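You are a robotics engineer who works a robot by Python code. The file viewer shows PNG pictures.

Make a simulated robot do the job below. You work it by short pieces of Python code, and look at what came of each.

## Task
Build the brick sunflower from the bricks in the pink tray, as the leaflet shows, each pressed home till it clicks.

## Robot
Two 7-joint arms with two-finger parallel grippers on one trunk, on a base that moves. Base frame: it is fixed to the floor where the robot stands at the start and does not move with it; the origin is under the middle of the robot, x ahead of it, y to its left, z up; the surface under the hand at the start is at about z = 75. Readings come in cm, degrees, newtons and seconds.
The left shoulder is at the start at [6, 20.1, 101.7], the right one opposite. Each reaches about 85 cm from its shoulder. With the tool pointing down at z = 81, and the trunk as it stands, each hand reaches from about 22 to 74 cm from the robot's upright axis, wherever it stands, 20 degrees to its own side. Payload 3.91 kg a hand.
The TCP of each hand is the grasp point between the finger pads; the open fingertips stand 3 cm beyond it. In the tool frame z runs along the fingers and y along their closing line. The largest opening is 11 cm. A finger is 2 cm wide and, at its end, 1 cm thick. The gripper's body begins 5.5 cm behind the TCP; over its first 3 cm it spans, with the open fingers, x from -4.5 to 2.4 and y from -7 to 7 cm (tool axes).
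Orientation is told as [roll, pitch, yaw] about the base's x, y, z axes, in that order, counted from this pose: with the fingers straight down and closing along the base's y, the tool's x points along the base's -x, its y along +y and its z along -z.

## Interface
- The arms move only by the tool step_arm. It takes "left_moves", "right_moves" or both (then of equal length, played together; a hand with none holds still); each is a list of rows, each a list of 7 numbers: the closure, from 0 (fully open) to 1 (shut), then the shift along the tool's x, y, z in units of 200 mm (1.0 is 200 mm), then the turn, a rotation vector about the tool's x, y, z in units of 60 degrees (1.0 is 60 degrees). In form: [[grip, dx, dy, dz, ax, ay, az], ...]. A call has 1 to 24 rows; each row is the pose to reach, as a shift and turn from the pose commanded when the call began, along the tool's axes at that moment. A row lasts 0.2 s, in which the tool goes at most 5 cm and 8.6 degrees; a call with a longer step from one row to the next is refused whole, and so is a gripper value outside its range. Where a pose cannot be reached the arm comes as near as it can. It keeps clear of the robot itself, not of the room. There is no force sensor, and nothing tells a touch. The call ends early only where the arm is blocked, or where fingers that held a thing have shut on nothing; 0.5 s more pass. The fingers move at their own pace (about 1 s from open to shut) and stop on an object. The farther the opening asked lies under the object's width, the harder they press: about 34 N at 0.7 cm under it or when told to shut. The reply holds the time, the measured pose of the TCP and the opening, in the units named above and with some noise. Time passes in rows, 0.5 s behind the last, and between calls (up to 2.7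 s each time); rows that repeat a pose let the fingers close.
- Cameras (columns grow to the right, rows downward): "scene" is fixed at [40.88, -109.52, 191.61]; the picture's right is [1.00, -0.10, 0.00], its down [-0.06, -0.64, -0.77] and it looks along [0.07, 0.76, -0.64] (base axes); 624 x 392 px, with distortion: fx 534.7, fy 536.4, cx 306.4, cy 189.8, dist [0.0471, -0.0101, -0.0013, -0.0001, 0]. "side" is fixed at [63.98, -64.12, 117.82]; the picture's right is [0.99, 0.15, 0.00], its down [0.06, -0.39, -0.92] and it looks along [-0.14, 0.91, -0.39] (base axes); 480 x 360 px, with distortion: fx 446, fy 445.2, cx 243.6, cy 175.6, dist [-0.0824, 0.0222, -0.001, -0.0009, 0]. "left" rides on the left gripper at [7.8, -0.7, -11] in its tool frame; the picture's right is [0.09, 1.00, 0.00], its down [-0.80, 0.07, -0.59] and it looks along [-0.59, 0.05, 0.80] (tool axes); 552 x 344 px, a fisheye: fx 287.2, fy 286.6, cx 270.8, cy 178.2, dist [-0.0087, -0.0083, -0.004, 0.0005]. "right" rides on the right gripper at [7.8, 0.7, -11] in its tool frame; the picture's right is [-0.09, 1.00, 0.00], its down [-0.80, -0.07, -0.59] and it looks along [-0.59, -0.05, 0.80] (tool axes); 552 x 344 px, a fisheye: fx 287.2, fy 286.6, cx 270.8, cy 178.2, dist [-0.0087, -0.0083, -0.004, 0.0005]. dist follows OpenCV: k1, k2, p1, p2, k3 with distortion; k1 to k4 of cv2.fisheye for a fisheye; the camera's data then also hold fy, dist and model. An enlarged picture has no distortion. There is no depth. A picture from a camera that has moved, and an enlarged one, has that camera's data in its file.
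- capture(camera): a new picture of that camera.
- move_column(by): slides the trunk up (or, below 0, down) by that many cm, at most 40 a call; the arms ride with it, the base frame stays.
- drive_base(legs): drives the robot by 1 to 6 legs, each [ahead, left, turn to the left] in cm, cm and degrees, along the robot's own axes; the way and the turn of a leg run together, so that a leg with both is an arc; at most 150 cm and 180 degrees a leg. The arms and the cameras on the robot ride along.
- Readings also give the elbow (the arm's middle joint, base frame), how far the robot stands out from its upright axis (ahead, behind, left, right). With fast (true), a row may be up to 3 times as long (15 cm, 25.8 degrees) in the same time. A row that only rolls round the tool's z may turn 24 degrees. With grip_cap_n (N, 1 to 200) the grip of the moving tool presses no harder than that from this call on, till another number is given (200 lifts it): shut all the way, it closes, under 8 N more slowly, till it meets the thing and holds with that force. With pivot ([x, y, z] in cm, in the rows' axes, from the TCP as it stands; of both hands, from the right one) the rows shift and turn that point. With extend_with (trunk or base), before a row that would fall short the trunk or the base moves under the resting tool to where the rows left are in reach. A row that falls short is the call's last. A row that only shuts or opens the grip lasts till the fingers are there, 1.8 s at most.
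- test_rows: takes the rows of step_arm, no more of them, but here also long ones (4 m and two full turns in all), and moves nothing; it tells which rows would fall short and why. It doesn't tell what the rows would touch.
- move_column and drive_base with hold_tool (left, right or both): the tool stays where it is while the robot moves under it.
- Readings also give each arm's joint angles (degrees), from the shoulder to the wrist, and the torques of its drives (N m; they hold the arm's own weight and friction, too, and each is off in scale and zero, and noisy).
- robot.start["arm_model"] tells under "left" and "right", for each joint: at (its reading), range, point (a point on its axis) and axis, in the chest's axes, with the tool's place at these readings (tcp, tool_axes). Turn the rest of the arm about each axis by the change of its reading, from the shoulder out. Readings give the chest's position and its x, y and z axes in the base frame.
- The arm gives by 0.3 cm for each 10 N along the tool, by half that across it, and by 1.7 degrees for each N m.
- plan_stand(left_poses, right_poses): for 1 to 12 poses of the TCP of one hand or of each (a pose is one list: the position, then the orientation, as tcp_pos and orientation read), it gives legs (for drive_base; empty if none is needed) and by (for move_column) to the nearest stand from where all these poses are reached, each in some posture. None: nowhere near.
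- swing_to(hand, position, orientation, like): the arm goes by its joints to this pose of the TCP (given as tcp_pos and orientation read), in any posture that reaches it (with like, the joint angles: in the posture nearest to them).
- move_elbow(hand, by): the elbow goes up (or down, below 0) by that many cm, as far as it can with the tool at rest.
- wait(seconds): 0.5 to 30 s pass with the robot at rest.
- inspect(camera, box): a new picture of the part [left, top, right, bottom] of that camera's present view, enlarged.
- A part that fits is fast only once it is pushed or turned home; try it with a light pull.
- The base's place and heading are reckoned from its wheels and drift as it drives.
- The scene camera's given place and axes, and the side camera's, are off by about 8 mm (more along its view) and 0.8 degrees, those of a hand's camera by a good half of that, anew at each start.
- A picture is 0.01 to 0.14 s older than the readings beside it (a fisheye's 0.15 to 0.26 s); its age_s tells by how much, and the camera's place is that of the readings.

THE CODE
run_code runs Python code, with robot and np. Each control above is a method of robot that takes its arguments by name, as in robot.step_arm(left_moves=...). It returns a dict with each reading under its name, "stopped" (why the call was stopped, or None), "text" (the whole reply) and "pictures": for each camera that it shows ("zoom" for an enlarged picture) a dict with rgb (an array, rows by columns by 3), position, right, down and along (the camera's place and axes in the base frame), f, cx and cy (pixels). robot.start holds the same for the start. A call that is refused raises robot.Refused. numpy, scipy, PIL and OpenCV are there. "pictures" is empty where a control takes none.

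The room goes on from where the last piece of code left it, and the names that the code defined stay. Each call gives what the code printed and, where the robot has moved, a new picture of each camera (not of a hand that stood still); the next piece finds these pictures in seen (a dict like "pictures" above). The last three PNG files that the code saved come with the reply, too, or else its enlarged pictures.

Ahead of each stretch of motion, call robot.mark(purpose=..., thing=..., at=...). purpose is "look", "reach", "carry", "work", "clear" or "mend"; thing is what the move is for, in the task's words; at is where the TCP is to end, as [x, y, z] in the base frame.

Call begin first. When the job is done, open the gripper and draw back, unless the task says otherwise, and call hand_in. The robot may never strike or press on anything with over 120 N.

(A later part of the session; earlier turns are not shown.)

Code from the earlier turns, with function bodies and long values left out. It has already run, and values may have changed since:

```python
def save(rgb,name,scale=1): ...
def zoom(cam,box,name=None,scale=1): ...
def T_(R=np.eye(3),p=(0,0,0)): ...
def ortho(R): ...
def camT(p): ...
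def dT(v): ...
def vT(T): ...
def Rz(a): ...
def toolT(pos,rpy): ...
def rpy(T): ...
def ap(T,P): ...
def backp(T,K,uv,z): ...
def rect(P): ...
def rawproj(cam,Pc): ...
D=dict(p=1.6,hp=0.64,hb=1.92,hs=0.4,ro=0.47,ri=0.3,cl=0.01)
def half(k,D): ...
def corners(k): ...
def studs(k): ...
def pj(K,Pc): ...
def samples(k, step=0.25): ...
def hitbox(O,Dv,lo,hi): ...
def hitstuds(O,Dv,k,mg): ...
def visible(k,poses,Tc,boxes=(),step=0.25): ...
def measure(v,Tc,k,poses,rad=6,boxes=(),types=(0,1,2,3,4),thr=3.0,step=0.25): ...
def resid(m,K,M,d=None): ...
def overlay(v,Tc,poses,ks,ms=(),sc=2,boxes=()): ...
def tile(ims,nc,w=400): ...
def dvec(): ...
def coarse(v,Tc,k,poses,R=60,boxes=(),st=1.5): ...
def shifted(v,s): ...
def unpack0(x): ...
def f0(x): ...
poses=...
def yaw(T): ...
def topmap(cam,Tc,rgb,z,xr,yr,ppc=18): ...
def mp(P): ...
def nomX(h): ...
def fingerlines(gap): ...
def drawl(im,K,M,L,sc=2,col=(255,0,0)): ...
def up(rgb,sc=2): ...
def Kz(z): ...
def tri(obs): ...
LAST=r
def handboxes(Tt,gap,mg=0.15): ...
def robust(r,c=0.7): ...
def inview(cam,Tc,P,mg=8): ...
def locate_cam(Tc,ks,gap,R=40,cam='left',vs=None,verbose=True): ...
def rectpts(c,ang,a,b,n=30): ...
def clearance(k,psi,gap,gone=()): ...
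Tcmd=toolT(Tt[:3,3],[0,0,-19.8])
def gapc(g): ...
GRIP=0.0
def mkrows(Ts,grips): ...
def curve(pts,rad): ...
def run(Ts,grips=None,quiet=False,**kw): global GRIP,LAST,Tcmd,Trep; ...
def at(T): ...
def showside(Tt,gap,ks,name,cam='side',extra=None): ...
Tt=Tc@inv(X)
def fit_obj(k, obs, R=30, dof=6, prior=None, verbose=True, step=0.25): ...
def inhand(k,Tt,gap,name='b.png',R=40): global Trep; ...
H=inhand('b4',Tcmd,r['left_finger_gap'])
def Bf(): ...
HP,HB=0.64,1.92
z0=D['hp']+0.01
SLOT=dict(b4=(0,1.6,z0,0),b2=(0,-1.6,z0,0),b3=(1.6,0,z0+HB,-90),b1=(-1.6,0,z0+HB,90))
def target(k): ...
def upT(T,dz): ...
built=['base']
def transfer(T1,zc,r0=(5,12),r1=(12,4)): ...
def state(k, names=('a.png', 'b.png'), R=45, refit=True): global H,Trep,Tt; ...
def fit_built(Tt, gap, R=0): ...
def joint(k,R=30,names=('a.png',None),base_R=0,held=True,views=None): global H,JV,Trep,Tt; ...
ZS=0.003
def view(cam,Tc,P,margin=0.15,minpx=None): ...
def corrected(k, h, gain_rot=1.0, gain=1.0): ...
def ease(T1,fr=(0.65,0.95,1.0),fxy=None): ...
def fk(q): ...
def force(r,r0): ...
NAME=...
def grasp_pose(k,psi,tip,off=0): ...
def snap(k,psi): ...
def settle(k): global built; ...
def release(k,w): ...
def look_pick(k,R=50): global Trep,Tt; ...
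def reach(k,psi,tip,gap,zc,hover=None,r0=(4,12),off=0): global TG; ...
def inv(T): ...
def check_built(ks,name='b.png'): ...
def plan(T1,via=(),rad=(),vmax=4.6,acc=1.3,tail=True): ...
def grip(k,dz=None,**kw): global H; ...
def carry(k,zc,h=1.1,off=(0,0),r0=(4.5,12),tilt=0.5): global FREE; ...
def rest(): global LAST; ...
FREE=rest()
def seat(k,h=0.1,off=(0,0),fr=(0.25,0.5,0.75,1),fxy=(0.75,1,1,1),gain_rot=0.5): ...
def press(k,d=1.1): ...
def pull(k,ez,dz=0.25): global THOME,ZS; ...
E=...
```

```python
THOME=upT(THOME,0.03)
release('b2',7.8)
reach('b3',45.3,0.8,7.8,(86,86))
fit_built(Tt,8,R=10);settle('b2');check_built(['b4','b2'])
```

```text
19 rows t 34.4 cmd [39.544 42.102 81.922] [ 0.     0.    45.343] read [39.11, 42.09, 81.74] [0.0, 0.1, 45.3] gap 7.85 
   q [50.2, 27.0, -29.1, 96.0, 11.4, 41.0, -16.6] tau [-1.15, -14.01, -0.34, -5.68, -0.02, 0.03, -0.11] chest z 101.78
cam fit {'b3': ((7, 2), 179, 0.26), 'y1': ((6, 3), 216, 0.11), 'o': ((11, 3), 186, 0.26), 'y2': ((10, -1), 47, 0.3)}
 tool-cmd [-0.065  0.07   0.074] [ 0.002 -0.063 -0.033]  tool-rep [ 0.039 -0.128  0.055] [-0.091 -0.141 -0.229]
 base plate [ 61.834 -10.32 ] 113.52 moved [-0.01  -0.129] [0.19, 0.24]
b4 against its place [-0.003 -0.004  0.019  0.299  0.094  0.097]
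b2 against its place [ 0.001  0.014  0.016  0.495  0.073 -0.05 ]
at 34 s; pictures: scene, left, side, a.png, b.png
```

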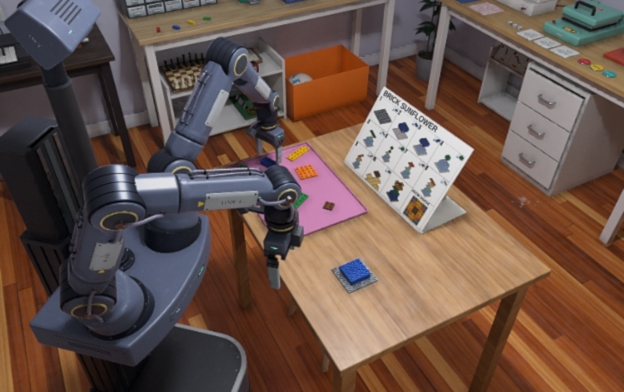

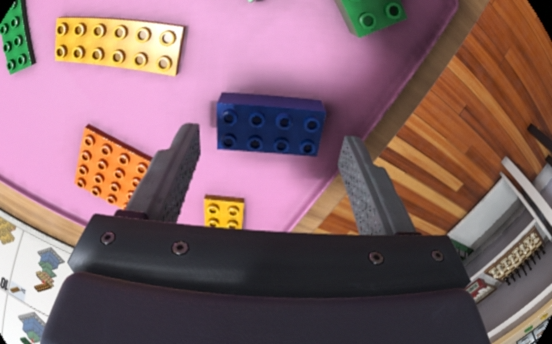

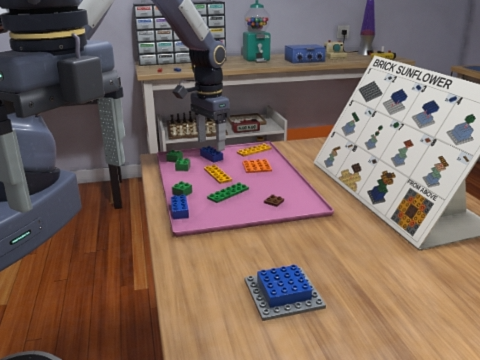

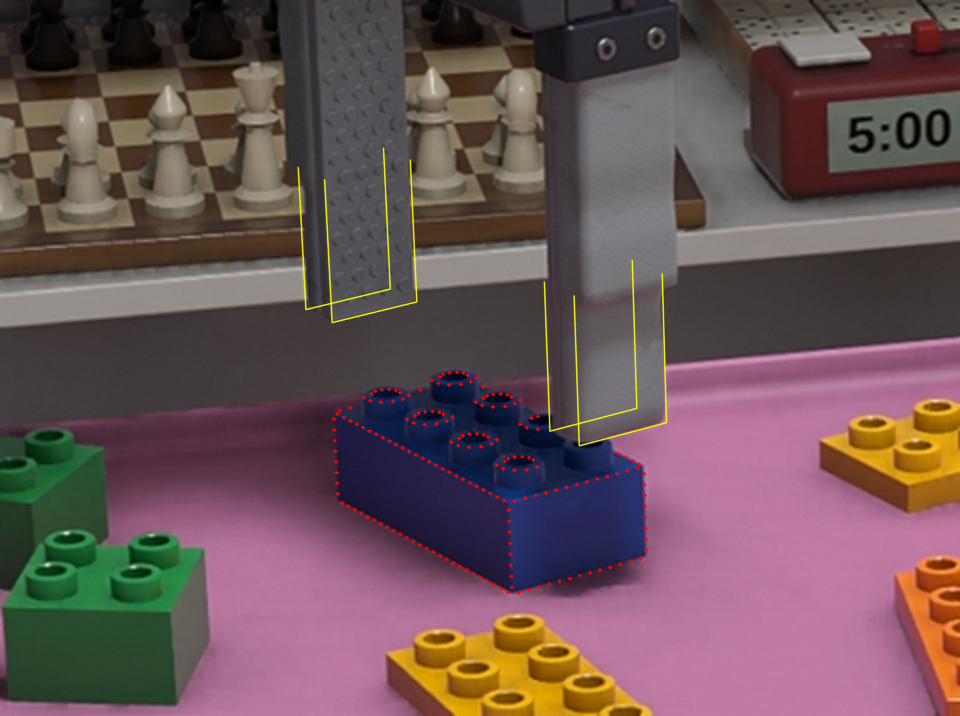

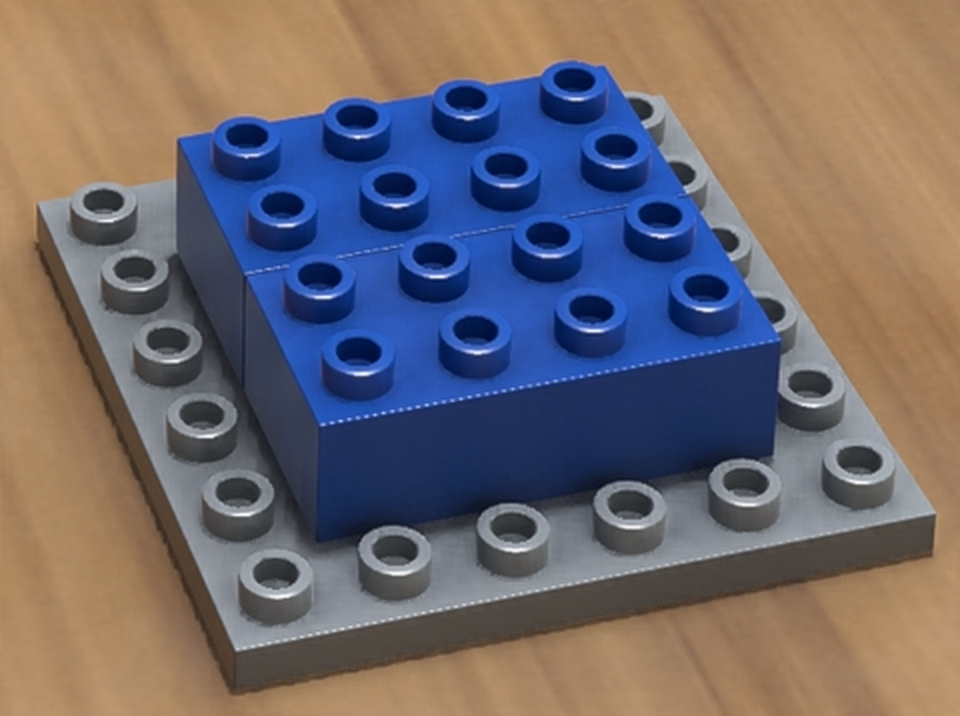

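```python
G=T_(np.eye(3),[0.2,0.02,0.22])
def carry(k,zc,h=0.9,off=(0,0),r0=(4.5,12),tilt=0.5,r1=(12,3.5)):
    global FREE
    Pg=target(k);Tg=Pg@inv(H);a=rpy(Tg);R=toolT([0,0,0],[a[0]*tilt,a[1]*tilt,a[2]])[:3,:3]
    Tg=T_(R,Pg[:3,3]-R@H[:3,3]);print('goal',Tg[:3,3],rpy(Tg))
    assert abs(a[0])<2 and abs(a[1])<2 and abs(a[2]-PSI)<5
    robot.mark(purpose='carry',thing=NAME[k]+', to its place on the sunflower',at=at(Tg))
    T1=upT(Tg,h);T1[:3,3]+=Bf()[:3,:2]@np.array(off)
    Ts=transfer(T1,zc,r0=r0,r1=r1);run(Ts);FREE=rest()
    return joint(k,names=('a.png','b.png'))
PSI=23.5
grip('b3',dz=0.05)
assert 6.1<LAST['left_finger_gap']<6.45
E=carry('b3',(85.5,87.5))
```

```text
5 rows t 36.8 cmd [39.609 42.032 79.328] [ 0.     0.    45.343] read [39.36, 42.11, 79.24] [-0.2, 0.2, 45.4] gap 6.24 
   q [52.3, 30.4, -27.3, 95.7, 13.5, 37.9, -18.1] tau [-2.03, -14.74, -0.42, -4.93, -0.13, 0.06, 0.0] chest z 101.78
 fit b3 [(1, 0)] [(243, 0.28)]
 in hand (x ahead, z up): [-0.007  0.022 -3.803] [-89.998   0.022   0.333] rep [39.26  42.068 79.085] [-0.209  0.095 45.441]
goal [63.306 -9.702 81.531] [-0.011 -0.166 23.515]
19 rows t 40.9 cmd [63.306 -9.702 82.431] [-0.011 -0.166 23.515] read [63.02, -9.76, 82.31] [0.1, 0.0, 23.6] gap 6.24 
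   q [-11.1, 55.9, -20.9, 71.6, -3.7, 54.0, 44.5] tau [-5.71, -16.85, 0.59, -6.59, -0.05, -0.11, -0.03] chest z 101.65
rest t 41.4 [63.02, -9.76, 82.33] [0.1, 0.0, 23.6]
 fits [('le', 'b3', 161, 0.38), ('le', 'base', 106, 0.41), ('le', 'b2', 85, 0.32), ('si', 'b3', 111, 0.23), ('si', 'b2', 104, 0.52), ('si', 'base', 293, 0.34), ('sc', 'b3', 115, 0.1), ('sc', 'base', 267, 0.2), ('sc', 'b2', 115, 0.41)]
 OFFSET (U,W,up | rot) [-0.063 -0.034  1.018 -0.156 -0.065 -0.127] 
 in hand [-0.002  0.01  -3.806] [-90.203  -0.245  -0.024]  base [ 61.832 -10.313  75.176] 113.52
 tool-cmd [-0.046 -0.043  0.121] [0.099 0.126 0.084]  tool-read [-0.     0.025 -0.036] [-0.06  -0.031 -0.038]
at 41 s; pictures: scene, left, side, a.png, b.png
```

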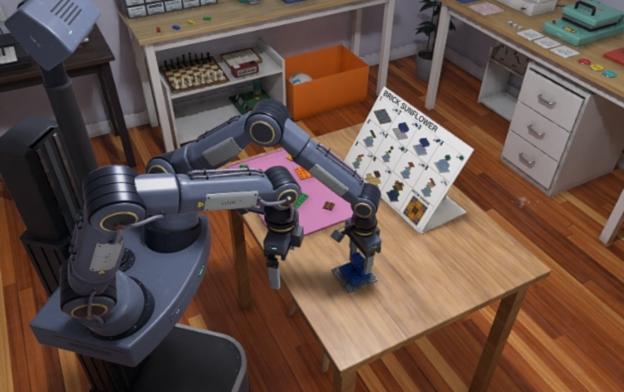

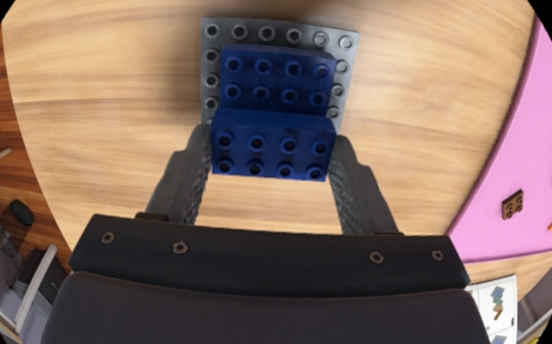

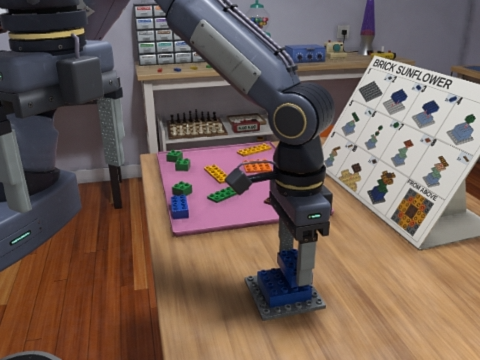

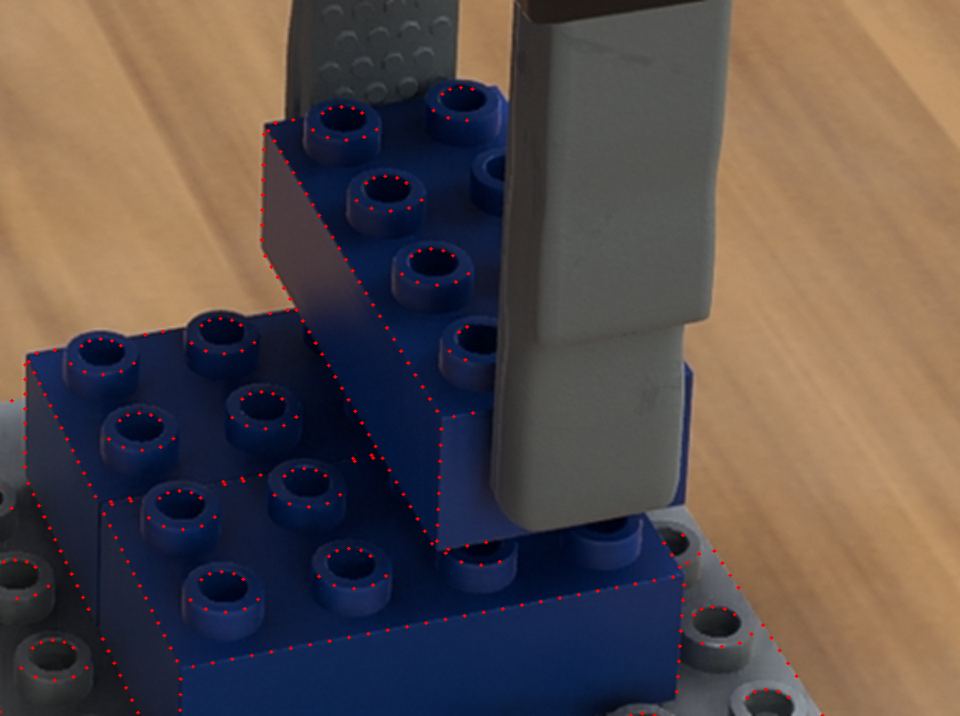

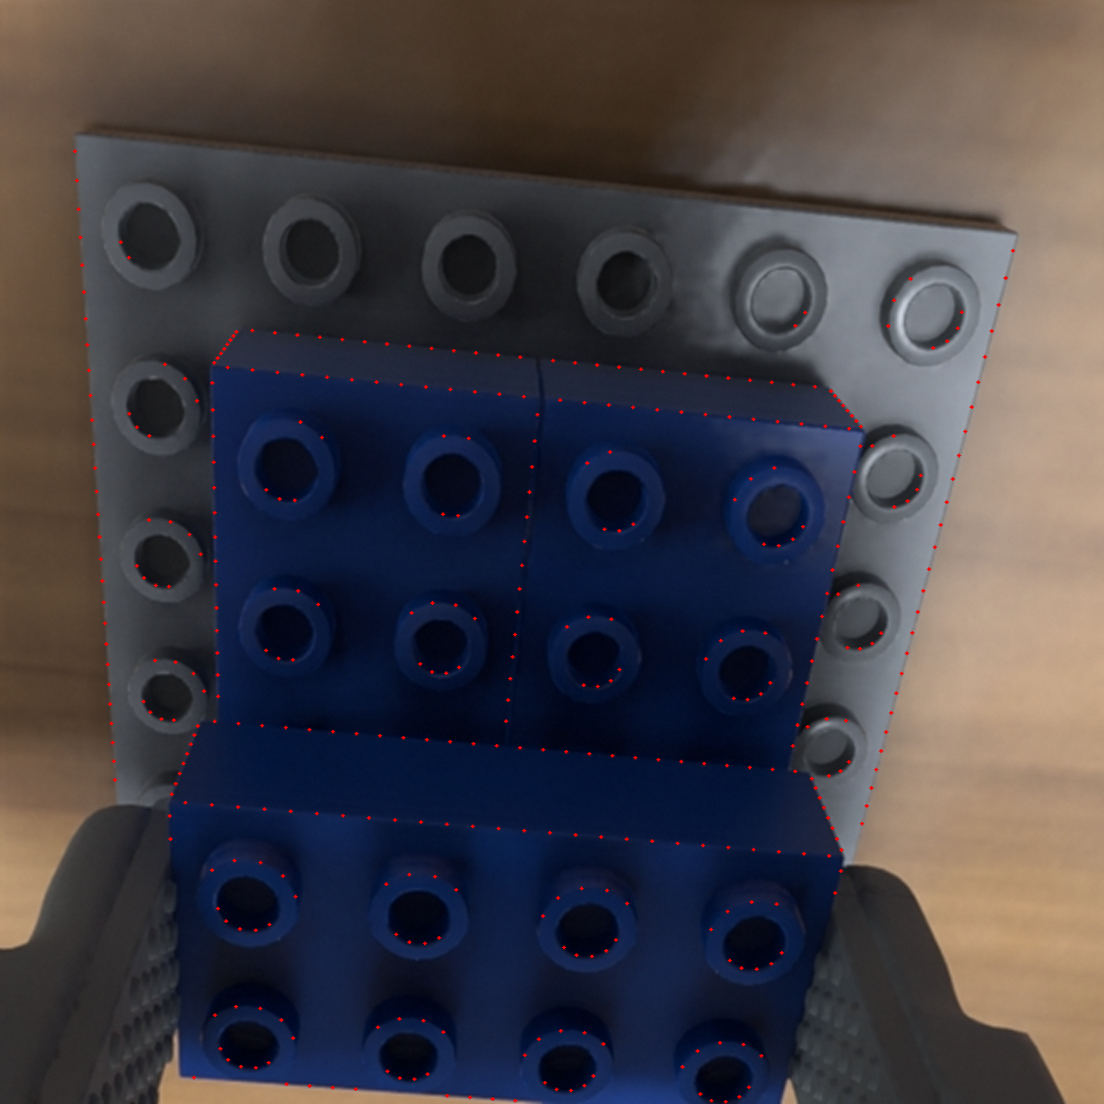

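```python
def engaged(E): return abs(E[0])<0.06 and abs(E[1])<0.06 and E[2]<0.39 and np.abs(E[3:]).max()<1.5
def place(k,d=1.1,**kw):
    ez=Tt[2,3]-Tcmd[2,3]
    E=seat(k,**kw)
    if not engaged(E): print('NOT ENGAGED');return False
    E=press(k,d)
    if E[2]>0.06: print('NOT HOME');return False
    E=pull(k,ez-0.03,0.32)
    return E[2]<0.06 and poses['base'][2,3]-75.176>0.07
ok=place('b3',h=0.05);print(ok)
```

```text
4 rows t 42.6 cmd [63.354 -9.649 81.463] [ 0.067 -0.134 23.579] read [63.14, -9.55, 81.64] [0.0, 0.1, 23.6] gap 6.24 
   q [-10.5, 56.7, -20.7, 71.5, -3.5, 53.2, 44.3] tau [-4.52, -14.39, 0.44, -4.85, -0.07, -0.47, -0.08] chest z 101.66
rest t 43.1 [63.14, -9.55, 81.64] [0.0, 0.1, 23.6]
force [ 1.009  0.012 -7.513]
 fits [('le', 'b3', 161, 0.42), ('le', 'base', 106, 0.34), ('le', 'b2', 85, 0.29), ('si', 'b3', 110, 0.15), ('si', 'b2', 89, 0.58), ('si', 'base', 288, 0.39), ('sc', 'b3', 118, 0.14), ('sc', 'base', 273, 0.25), ('sc', 'b2', 106, 0.4)]
 OFFSET (U,W,up | rot) [ 0.011 -0.003  0.308 -0.291 -0.339 -0.098] 
 in hand [ 0.003  0.009 -3.807] [-90.173  -0.205  -0.357]  base [ 61.841 -10.272  75.176] 113.51
 tool-cmd [-0.035  0.012  0.38 ] [-0.154  0.153  0.009]  tool-read [-0.047 -0.113  0.008] [-0.071  0.004 -0.01 ]
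4 rows t 44.2 cmd [63.354 -9.649 80.363] [ 0.067 -0.134 23.579] read [63.28, -9.59, 81.26] [0.2, 0.0, 23.6] gap 6.24 
   q [-10.3, 57.4, -20.7, 70.8, -3.5, 53.3, 44.3] tau [-1.89, -5.7, 1.06, -2.68, 0.28, -1.72, -0.14] chest z 101.77
force [  7.014  -1.533 -27.332]
 fits [('le', 'b3', 155, 0.63), ('le', 'base', 106, 0.42), ('le', 'b2', 86, 0.24), ('si', 'b3', 109, 0.25), ('si', 'b2', 84, 0.38), ('si', 'base', 288, 0.38), ('sc', 'b3', 102, 0.22), ('sc', 'base', 268, 0.26), ('sc', 'b2', 102, 0.4)]
 OFFSET (U,W,up | rot) [ 0.017  0.006 -0.01   0.119 -0.242 -0.072] 
 in hand [ 0.003  0.017 -3.808] [-90.165  -0.039  -0.234]  base [ 61.845 -10.281  75.176] 113.51
 tool-cmd [-0.02  -0.009  1.162] [0.09  0.126 0.02 ]  tool-read [-0.063 -0.096  0.079] [-0.049 -0.016 -0.025]
rest t 45.6 [63.15, -9.76, 81.73] [0.1, 0.0, 23.6]
force [ 0.24  -0.019 -0.32 ]
 fits [('le', 'b3', 157, 0.59), ('le', 'base', 106, 0.4), ('le', 'b2', 86, 0.22), ('si', 'b3', 107, 0.24), ('si', 'b2', 82, 0.36), ('si', 'base', 297, 0.33), ('sc', 'b3', 97, 0.21), ('sc', 'base', 259, 0.17), ('sc', 'b2', 98, 0.32)]
 OFFSET (U,W,up | rot) [ 0.018  0.005 -0.012  0.014 -0.226 -0.082] 
 in hand [ 0.004  0.013 -3.806] [-90.174  -0.111  -0.212]  base [ 61.766 -10.318  75.461] 113.54
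 tool-cmd [-0.103 -0.04   0.054] [0.057 0.12  0.051]  tool-read [-0.074  0.001 -0.109] [-0.044 -0.016 -0.027]
 base plate lifted by 0.285
True
at 46 s; pictures: scene, left, side, b.png, a.png
```

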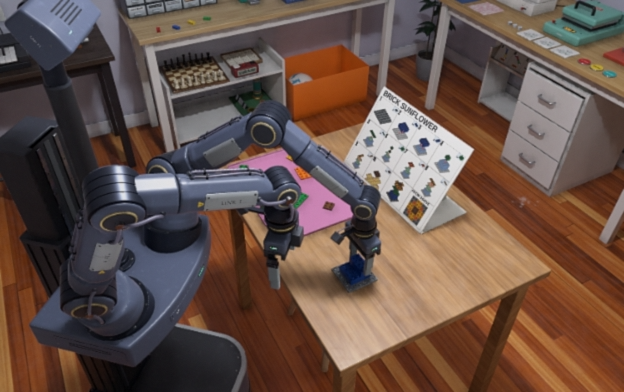

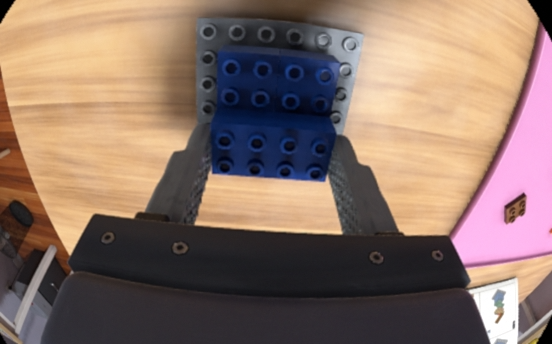

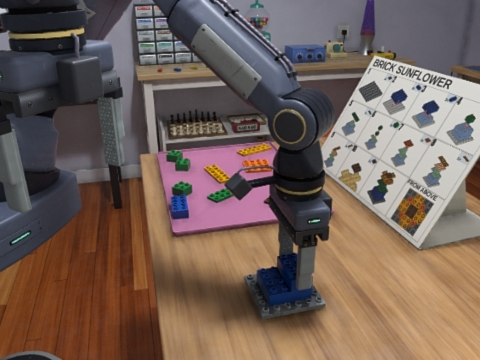

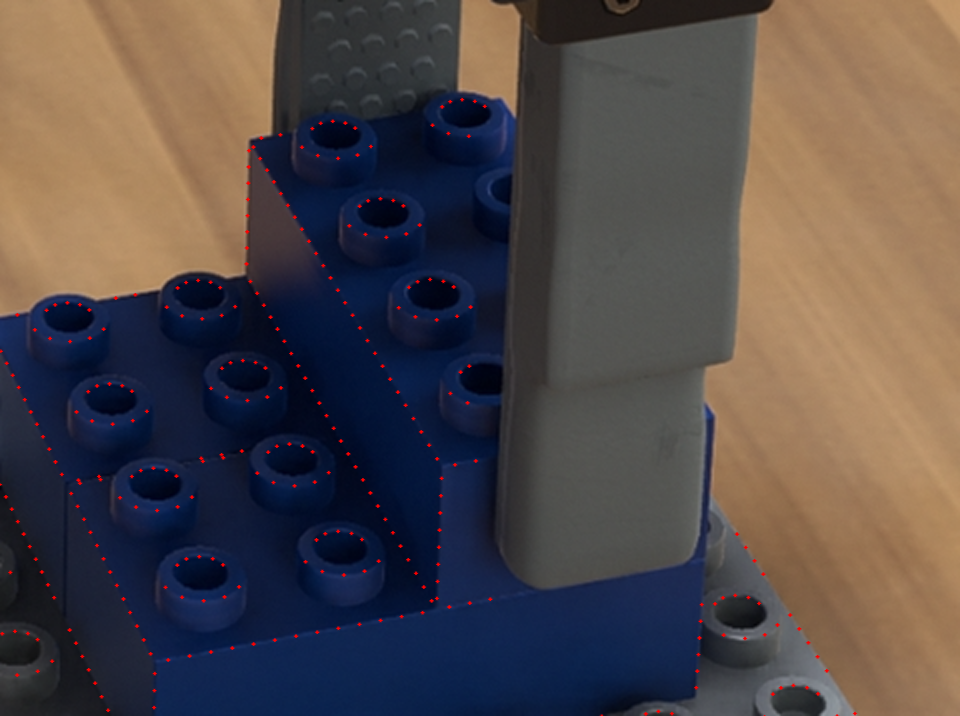

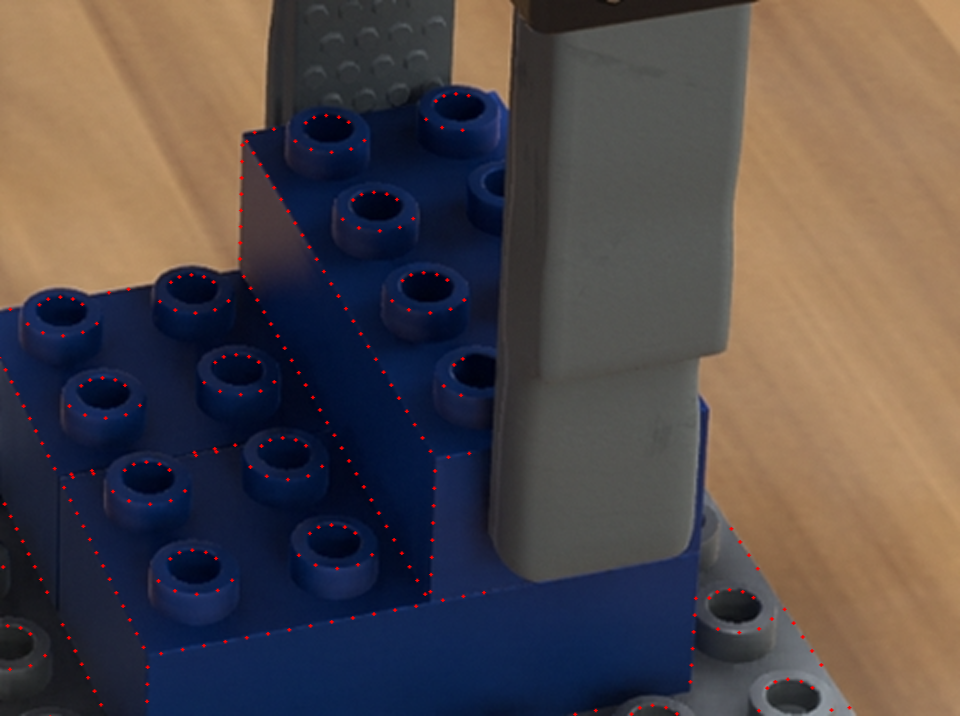

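```python
def reach(k,psi,tip,gap,zc,hover=None,r0=(4,12),off=0):
    global TG
    TG=grasp_pose(k,snap(k,psi),tip,off);T1=TG.copy();T1[2,3]=hover or (75.578+half(k,D)[2]+0.45+1.0+3)
    robot.mark(purpose='reach',thing=NAME[k]+' in the pink tray',at=at(TG))
    Ts=transfer(T1,zc,r0=r0,r1=(12,3.5));n=len(Ts)
    t=robot.test_rows(left_moves=mkrows(Ts+[TG],[GRIP]*(n+1)))['text'];assert t.startswith('every row'),t
    run(Ts,list(GRIP+(gapc(gap)-GRIP)*np.clip((np.arange(n)-2)/4,0,1)))
    look_pick(k)
release('b3',7.8)
reach('b1',19.3,0.8,7.8,(87.5,86))
fit_built(Tt,8,R=10);settle('b3');check_built(['b3'])
```

```text
13 rows t 49.3 cmd [39.422 12.328 81.922] [ 0.     0.    19.304] read [39.0, 12.41, 81.9] [-0.1, 0.3, 19.4] gap 7.86 
   q [0.4, 20.3, -32.6, 132.0, -17.4, 21.4, 24.7] tau [-2.66, -8.0, 0.62, -3.02, -0.13, -0.04, -0.01] chest z 101.65
cam fit {'b1': ((-3, -11), 173, 0.43), 'g1': ((-9, -18), 52, 0.71), 'g2': ((-12, -14), 90, 0.25), 'y1': ((-5, -9), 47, 0.32), 'gp': ((-4, -14), 81, 0.1)}
 tool-cmd [-0.102  0.158  0.323] [-0.054  0.073  0.26 ]  tool-rep [0.054 0.067 0.24 ] [ 0.048 -0.105 -0.062]
 base plate [ 61.765 -10.244] 113.53 moved [-0.001  0.074] [0.19, 0.2]
b3 against its place [ 0.012  0.006  0.009  0.02   0.017 -0.044]
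at 49 s; pictures: scene, left, side, a.png, b.png
```

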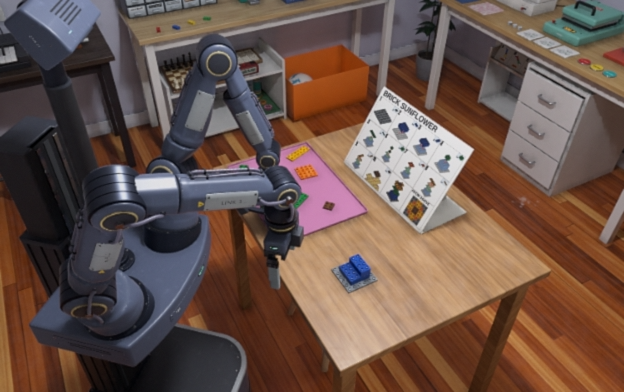

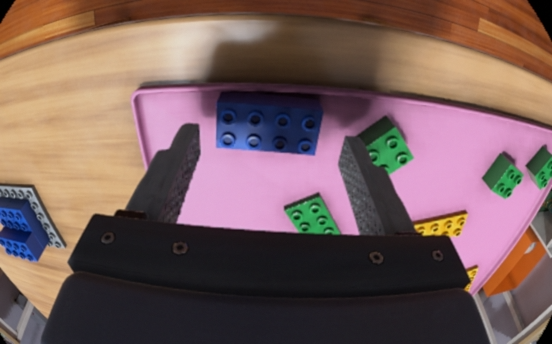

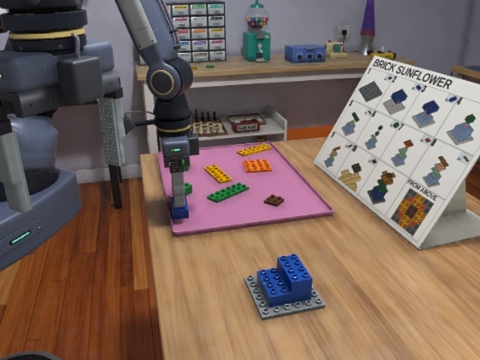

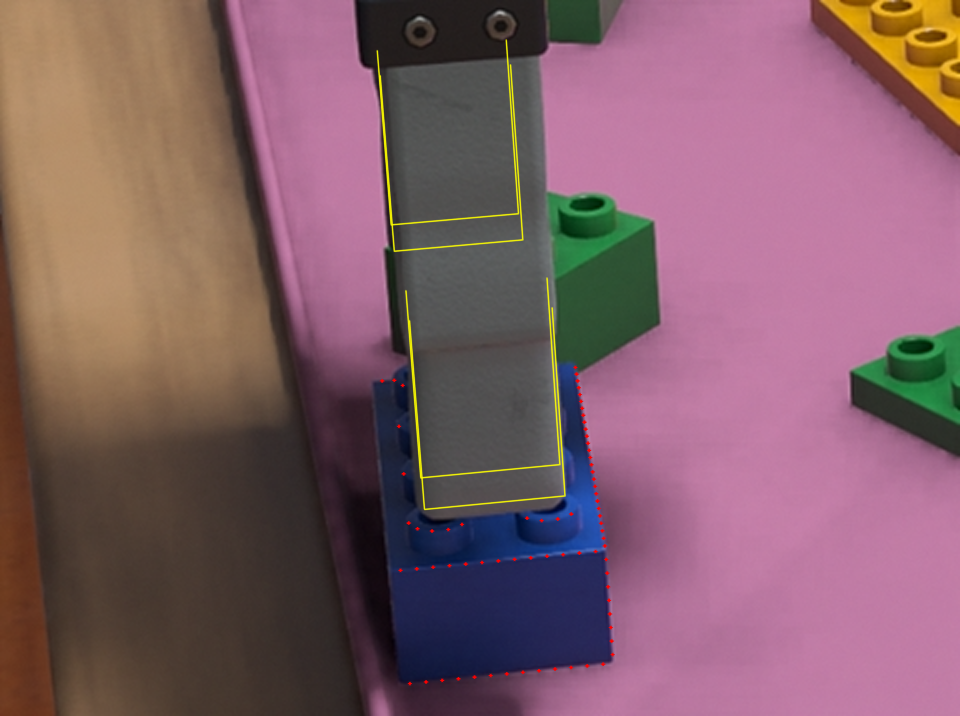

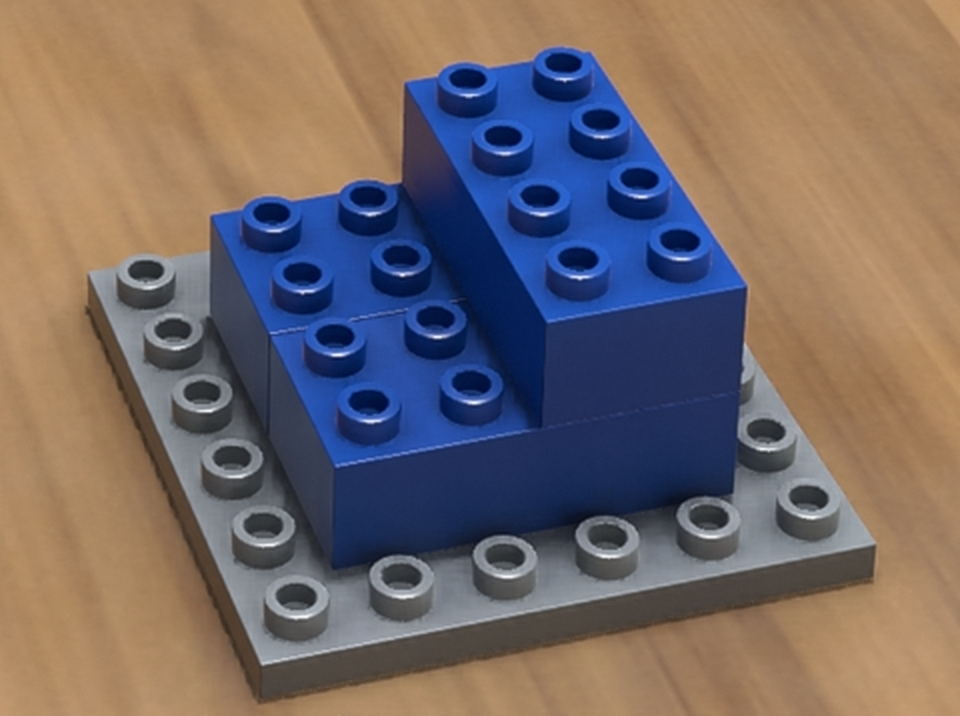

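```python
grip('b1',dz=0.17)
assert 6.1<LAST['left_finger_gap']<6.45
E=carry('b1',(85.5,87.5),off=(-0.5,0))
```

```text
5 rows t 51.5 cmd [39.524 12.17  79.208] [ 0.     0.    19.304] read [39.15, 12.13, 79.07] [-0.2, 0.2, 19.2] gap 6.23 
   q [4.4, 26.4, -30.1, 131.8, -15.7, 15.2, 23.2] tau [-2.7, -8.28, 0.55, -2.7, -0.08, -0.06, -0.01] chest z 101.65
 fit b1 [(1, 5)] [(235, 0.37)]
 in hand (x ahead, z up): [ 0.041  0.021 -3.695] [89.938 -0.018 -0.345] rep [39.213 12.222 78.998] [-0.092  0.226 19.336]
goal [ 60.28  -10.914  81.423] [ 0.009  0.173 23.589]
13 rows t 54.6 cmd [ 59.821 -11.113  82.323] [ 0.009  0.173 23.589] read [59.66, -11.17, 82.3] [0.1, 0.1, 23.4] gap 6.23 
   q [-15.2, 53.4, -21.7, 79.6, -3.7, 49.7, 47.3] tau [-5.15, -16.29, 0.61, -6.09, -0.06, -0.04, -0.07] chest z 101.74
rest t 55.1 [59.66, -11.16, 82.31] [0.1, 0.1, 23.4]
 fits [('le', 'b1', 160, 0.4), ('le', 'base', 177, 0.31), ('le', 'b3', 110, 0.2), ('si', 'b1', 106, 0.24), ('si', 'b3', 107, 0.24), ('si', 'base', 293, 0.24), ('sc', 'b1', 106, 0.15), ('sc', 'base', 269, 0.2), ('sc', 'b3', 52, 0.16)]
 OFFSET (U,W,up | rot) [-0.497 -0.005  1.058 -0.001 -0.365 -0.177] 
 in hand [ 0.033  0.018 -3.671] [89.932 -0.027 -0.226]  base [ 61.767 -10.244  75.176] 113.54
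 tool-cmd [-0.005 -0.007  0.132] [ 0.017 -0.311 -0.162]  tool-read [ 0.009 -0.029 -0.079] [-0.084 -0.161 -0.021]
at 55 s; pictures: scene, left, side, a.png, b.png
```

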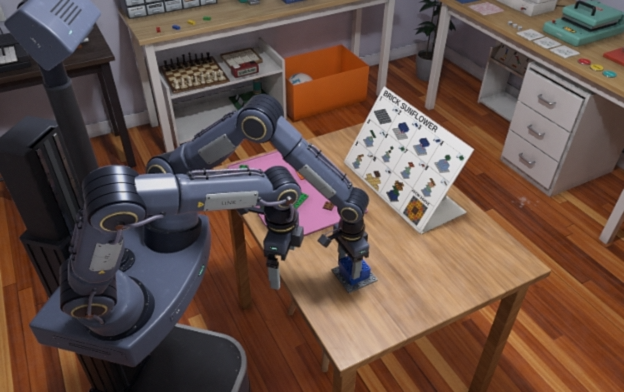

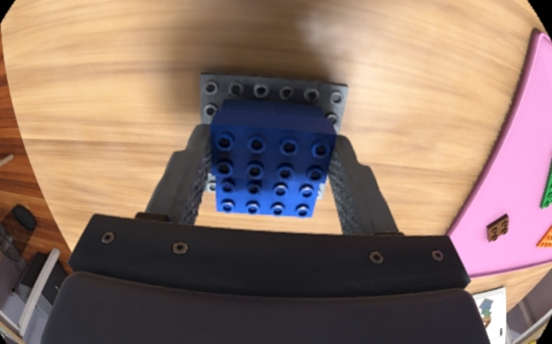

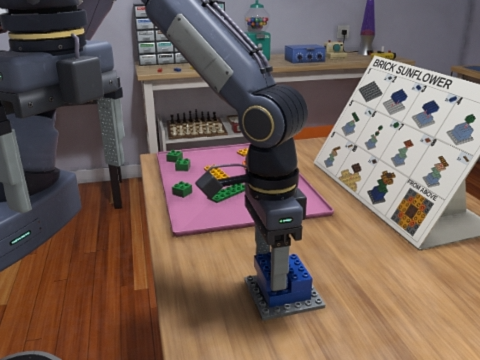

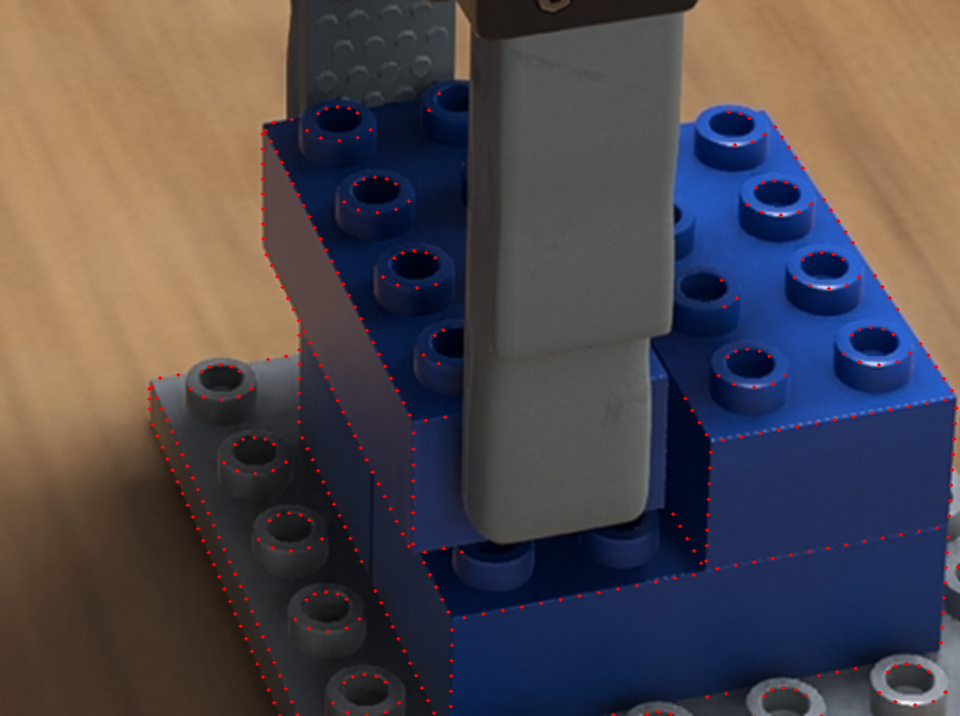

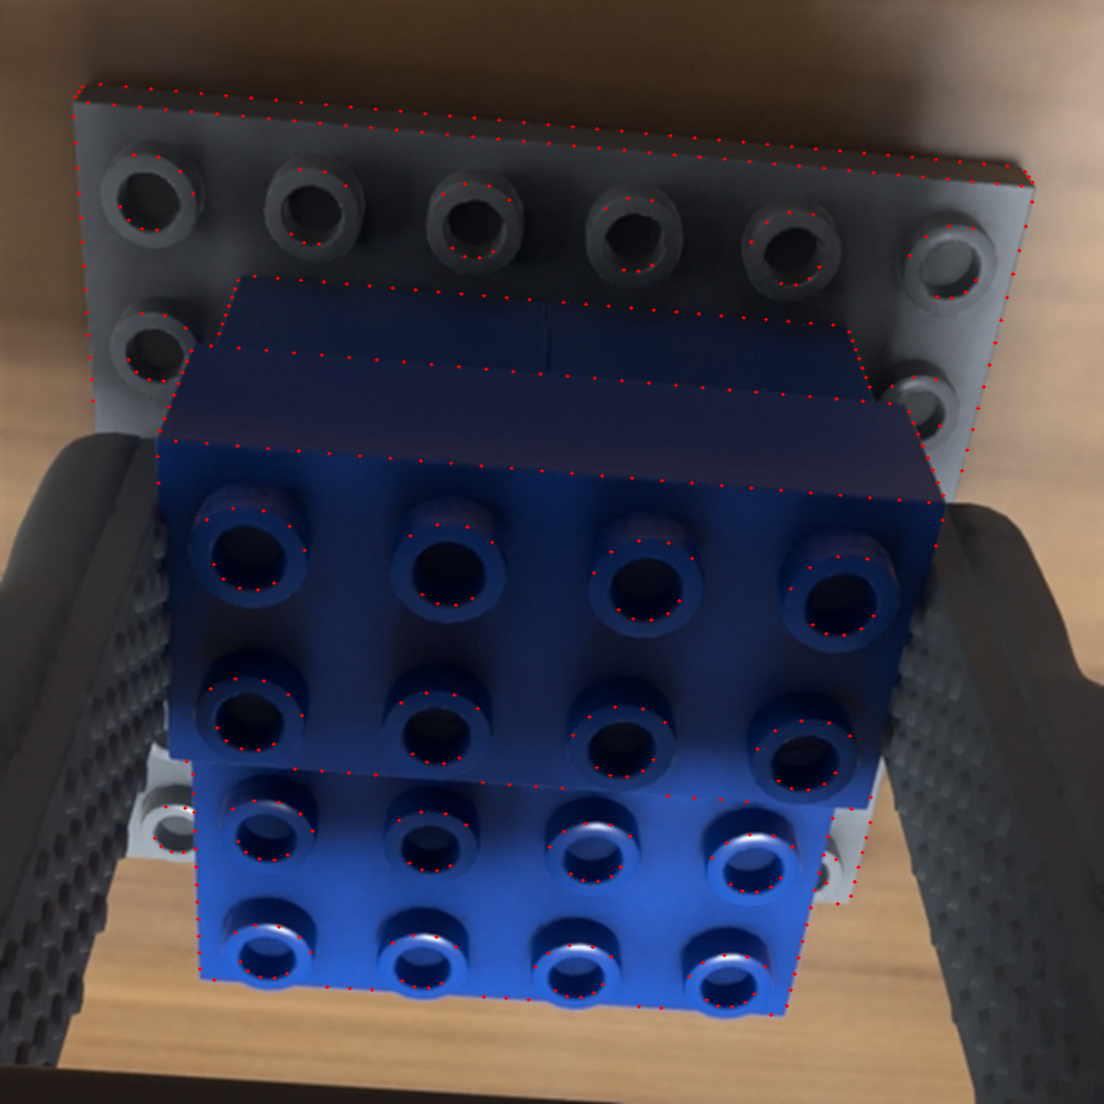

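```python
ok=place('b1',h=0.05,off=(0.02,0),fr=(0.15,0.4,0.72,1));print(ok)
```

```text
4 rows t 56.0 cmd [ 60.303 -10.898  81.315] [ 0.01   0.355 23.678] read [60.14, -11.02, 81.57] [-0.2, 0.5, 23.7] gap 6.23 
   q [-14.0, 54.5, -21.3, 78.4, -3.2, 49.6, 46.7] tau [-4.48, -12.66, 1.16, -4.66, 0.24, -0.19, -0.06] chest z 101.76
rest t 56.5 [60.14, -11.02, 81.57] [-0.2, 0.5, 23.7]
force [ 0.387 -1.26  -7.218]
 fits [('le', 'b1', 162, 0.47), ('le', 'base', 175, 0.31), ('le', 'b3', 96, 0.21), ('si', 'b1', 107, 0.18), ('si', 'b3', 74, 0.26), ('si', 'base', 292, 0.29), ('sc', 'b1', 111, 0.11), ('sc', 'base', 267, 0.21), ('sc', 'b3', 37, 0.21)]
 OFFSET (U,W,up | rot) [ 0.003 -0.003  0.319 -0.235  0.106 -0.05 ] 
 in hand [ 0.024  0.016 -3.664] [89.91  -0.041 -0.109]  base [ 61.708 -10.248  75.175] 113.65
 tool-cmd [-0.064 -0.     0.394] [-0.203 -0.141  0.013]  tool-read [-0.074  0.071 -0.016] [-0.049 -0.249  0.018]
4 rows t 57.5 cmd [ 60.303 -10.898  80.215] [ 0.01   0.355 23.678] read [60.23, -10.84, 81.22] [-0.2, 0.4, 23.7] gap 6.23 
   q [-13.6, 55.1, -21.2, 78.1, -3.1, 49.3, 46.6] tau [-2.14, -5.61, 0.81, -2.63, 0.1, -1.9, -0.09] chest z 101.72
force [  7.293  -1.496 -27.718]
 fits [('le', 'b1', 153, 0.52), ('le', 'base', 173, 0.29), ('le', 'b3', 94, 0.3), ('si', 'b1', 108, 0.31), ('si', 'b3', 67, 0.36), ('si', 'base', 294, 0.3), ('sc', 'b1', 96, 0.17), ('sc', 'base', 265, 0.23), ('sc', 'b3', 36, 0.19)]
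 OFFSET (U,W,up | rot) [ 0.019 -0.002  0.003 -0.115 -0.265 -0.086] 
 in hand [ 0.036  0.019 -3.653] [89.862  0.127 -0.477]  base [ 61.706 -10.255  75.175] 113.69
 tool-cmd [-0.064 -0.007  1.169] [-0.252 -0.143  0.06 ]  tool-read [-0.164 -0.071 -0.054] [-0.078 -0.147 -0.018]
rest t 58.8 [60.05, -10.86, 81.37] [-0.3, 0.6, 23.7]
force [-0.014  0.016  0.528]
 fits [('le', 'b1', 152, 0.41), ('le', 'base', 175, 0.31), ('le', 'b3', 94, 0.33), ('si', 'b1', 109, 0.31), ('si', 'b3', 65, 0.32), ('si', 'base', 294, 0.2), ('sc', 'b1', 102, 0.18), ('sc', 'base', 267, 0.22), ('sc', 'b3', 36, 0.24)]
 OFFSET (U,W,up | rot) [ 0.019  0.     0.01  -0.133 -0.007 -0.067] 
 in hand [ 0.036  0.019 -3.656] [89.873  0.101 -0.393]  base [ 61.691 -10.206  75.357] 113.62
 tool-cmd [-0.07   0.051 -0.027] [-0.244  0.032  0.006]  tool-read [-0.06  -0.017 -0.029] [-0.002 -0.214 -0.015]
 base plate lifted by 0.181
True
at 59 s; pictures: scene, left, side, b.png, a.png
```

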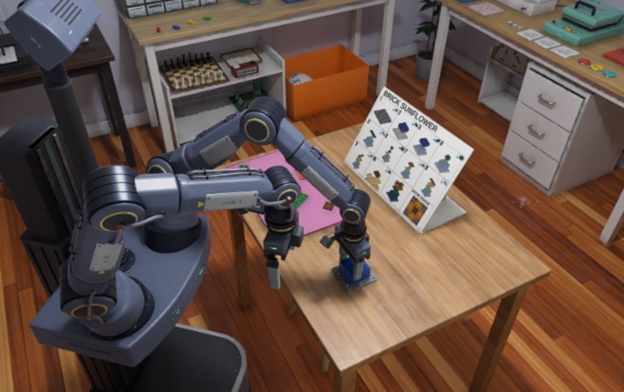

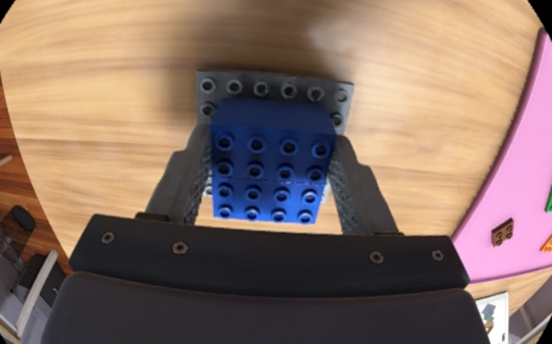

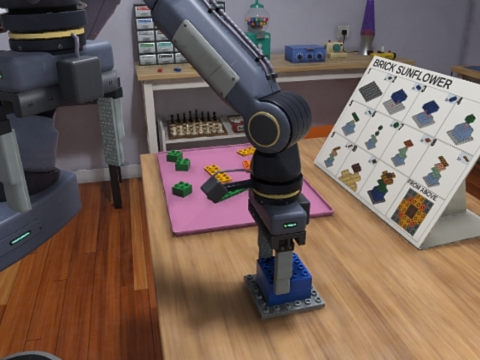

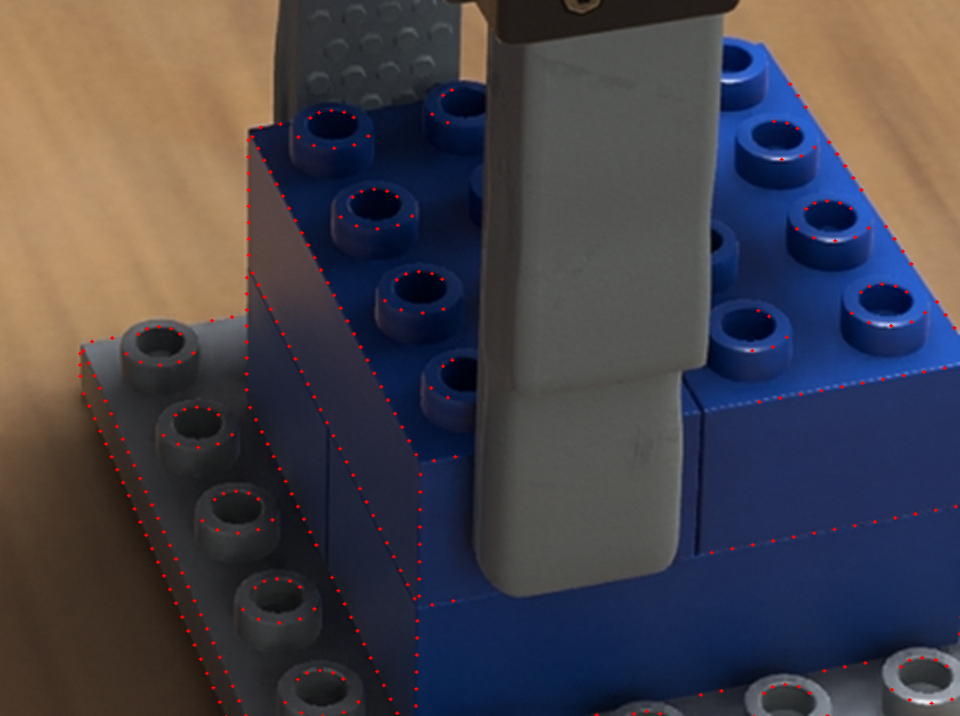

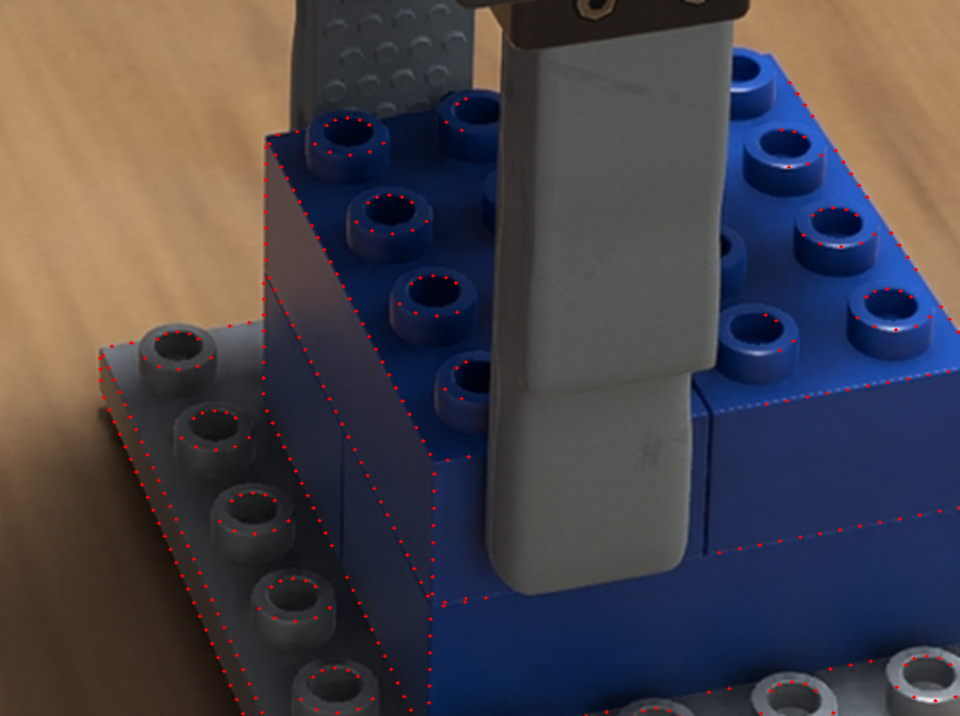

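```python
SLOT.update(g1=(0,0,z0+2*HB,0),gp=(0,0,z0+3*HB,0),g2=(0,0,z0+3*HB+HP,90),g3=(0,0,z0+4*HB+HP,90),o=(0,0,z0+5*HB+HP,90))
def reach(k,psi,tip,gap,zc,hover=None,r0=(4,12),off=0,settle_=False):
    global TG
    TG=grasp_pose(k,snap(k,psi),tip,off);T1=TG.copy();T1[2,3]=hover or (75.578+half(k,D)[2]+0.45+1.0+3)
    robot.mark(purpose='reach',thing=NAME[k]+' in the pink tray',at=at(TG))
    Ts=transfer(T1,zc,r0=r0,r1=(12,3.5));n=len(Ts)
    t=robot.test_rows(left_moves=mkrows(Ts+[TG],[GRIP]*(n+1)))['text'];assert t.startswith('every row'),t
    run(Ts,list(GRIP+(gapc(gap)-GRIP)*np.clip((np.arange(n)-3)/4,0,1)))
    if settle_: rest()
    look_pick(k)
release('b1',7.8)
reach('g1',66.3,0.9,4.7,(87.5,86))
fit_built(Tt,8,R=10);settle('b1');check_built(['b3','b1'])
```

```text
15 rows t 63.1 cmd [37.7   20.35  81.922] [ 0.     0.    66.259] read [37.43, 20.26, 81.76] [0.2, 0.1, 66.3] gap 4.71 
   q [8.2, 18.1, -42.8, 129.9, -3.4, 21.6, 41.0] tau [-1.98, -7.45, 0.57, -3.26, -0.03, -0.07, -0.05] chest z 101.7
cam fit {'g1': ((-9, -9), 105, 0.38), 'gp': ((-1, -6), 162, 0.24), 'br': ((7, -9), 113, 0.49)}
 tool-cmd [-0.046  0.047  0.17 ] [ 0.292 -0.263  0.034]  tool-rep [-0.078 -0.013  0.251] [ 0.07  -0.204  0.01 ]
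 base plate [ 61.684 -10.237] 113.65 moved [-0.007 -0.031] [0.21, 0.22]
b3 against its place [ 0.001  0.006 -0.001  0.346  0.067 -0.022]
b1 against its place [-0.017 -0.006  0.013  0.062  0.004 -0.004]
at 63 s; pictures: scene, left, side, a.png, b.png
```

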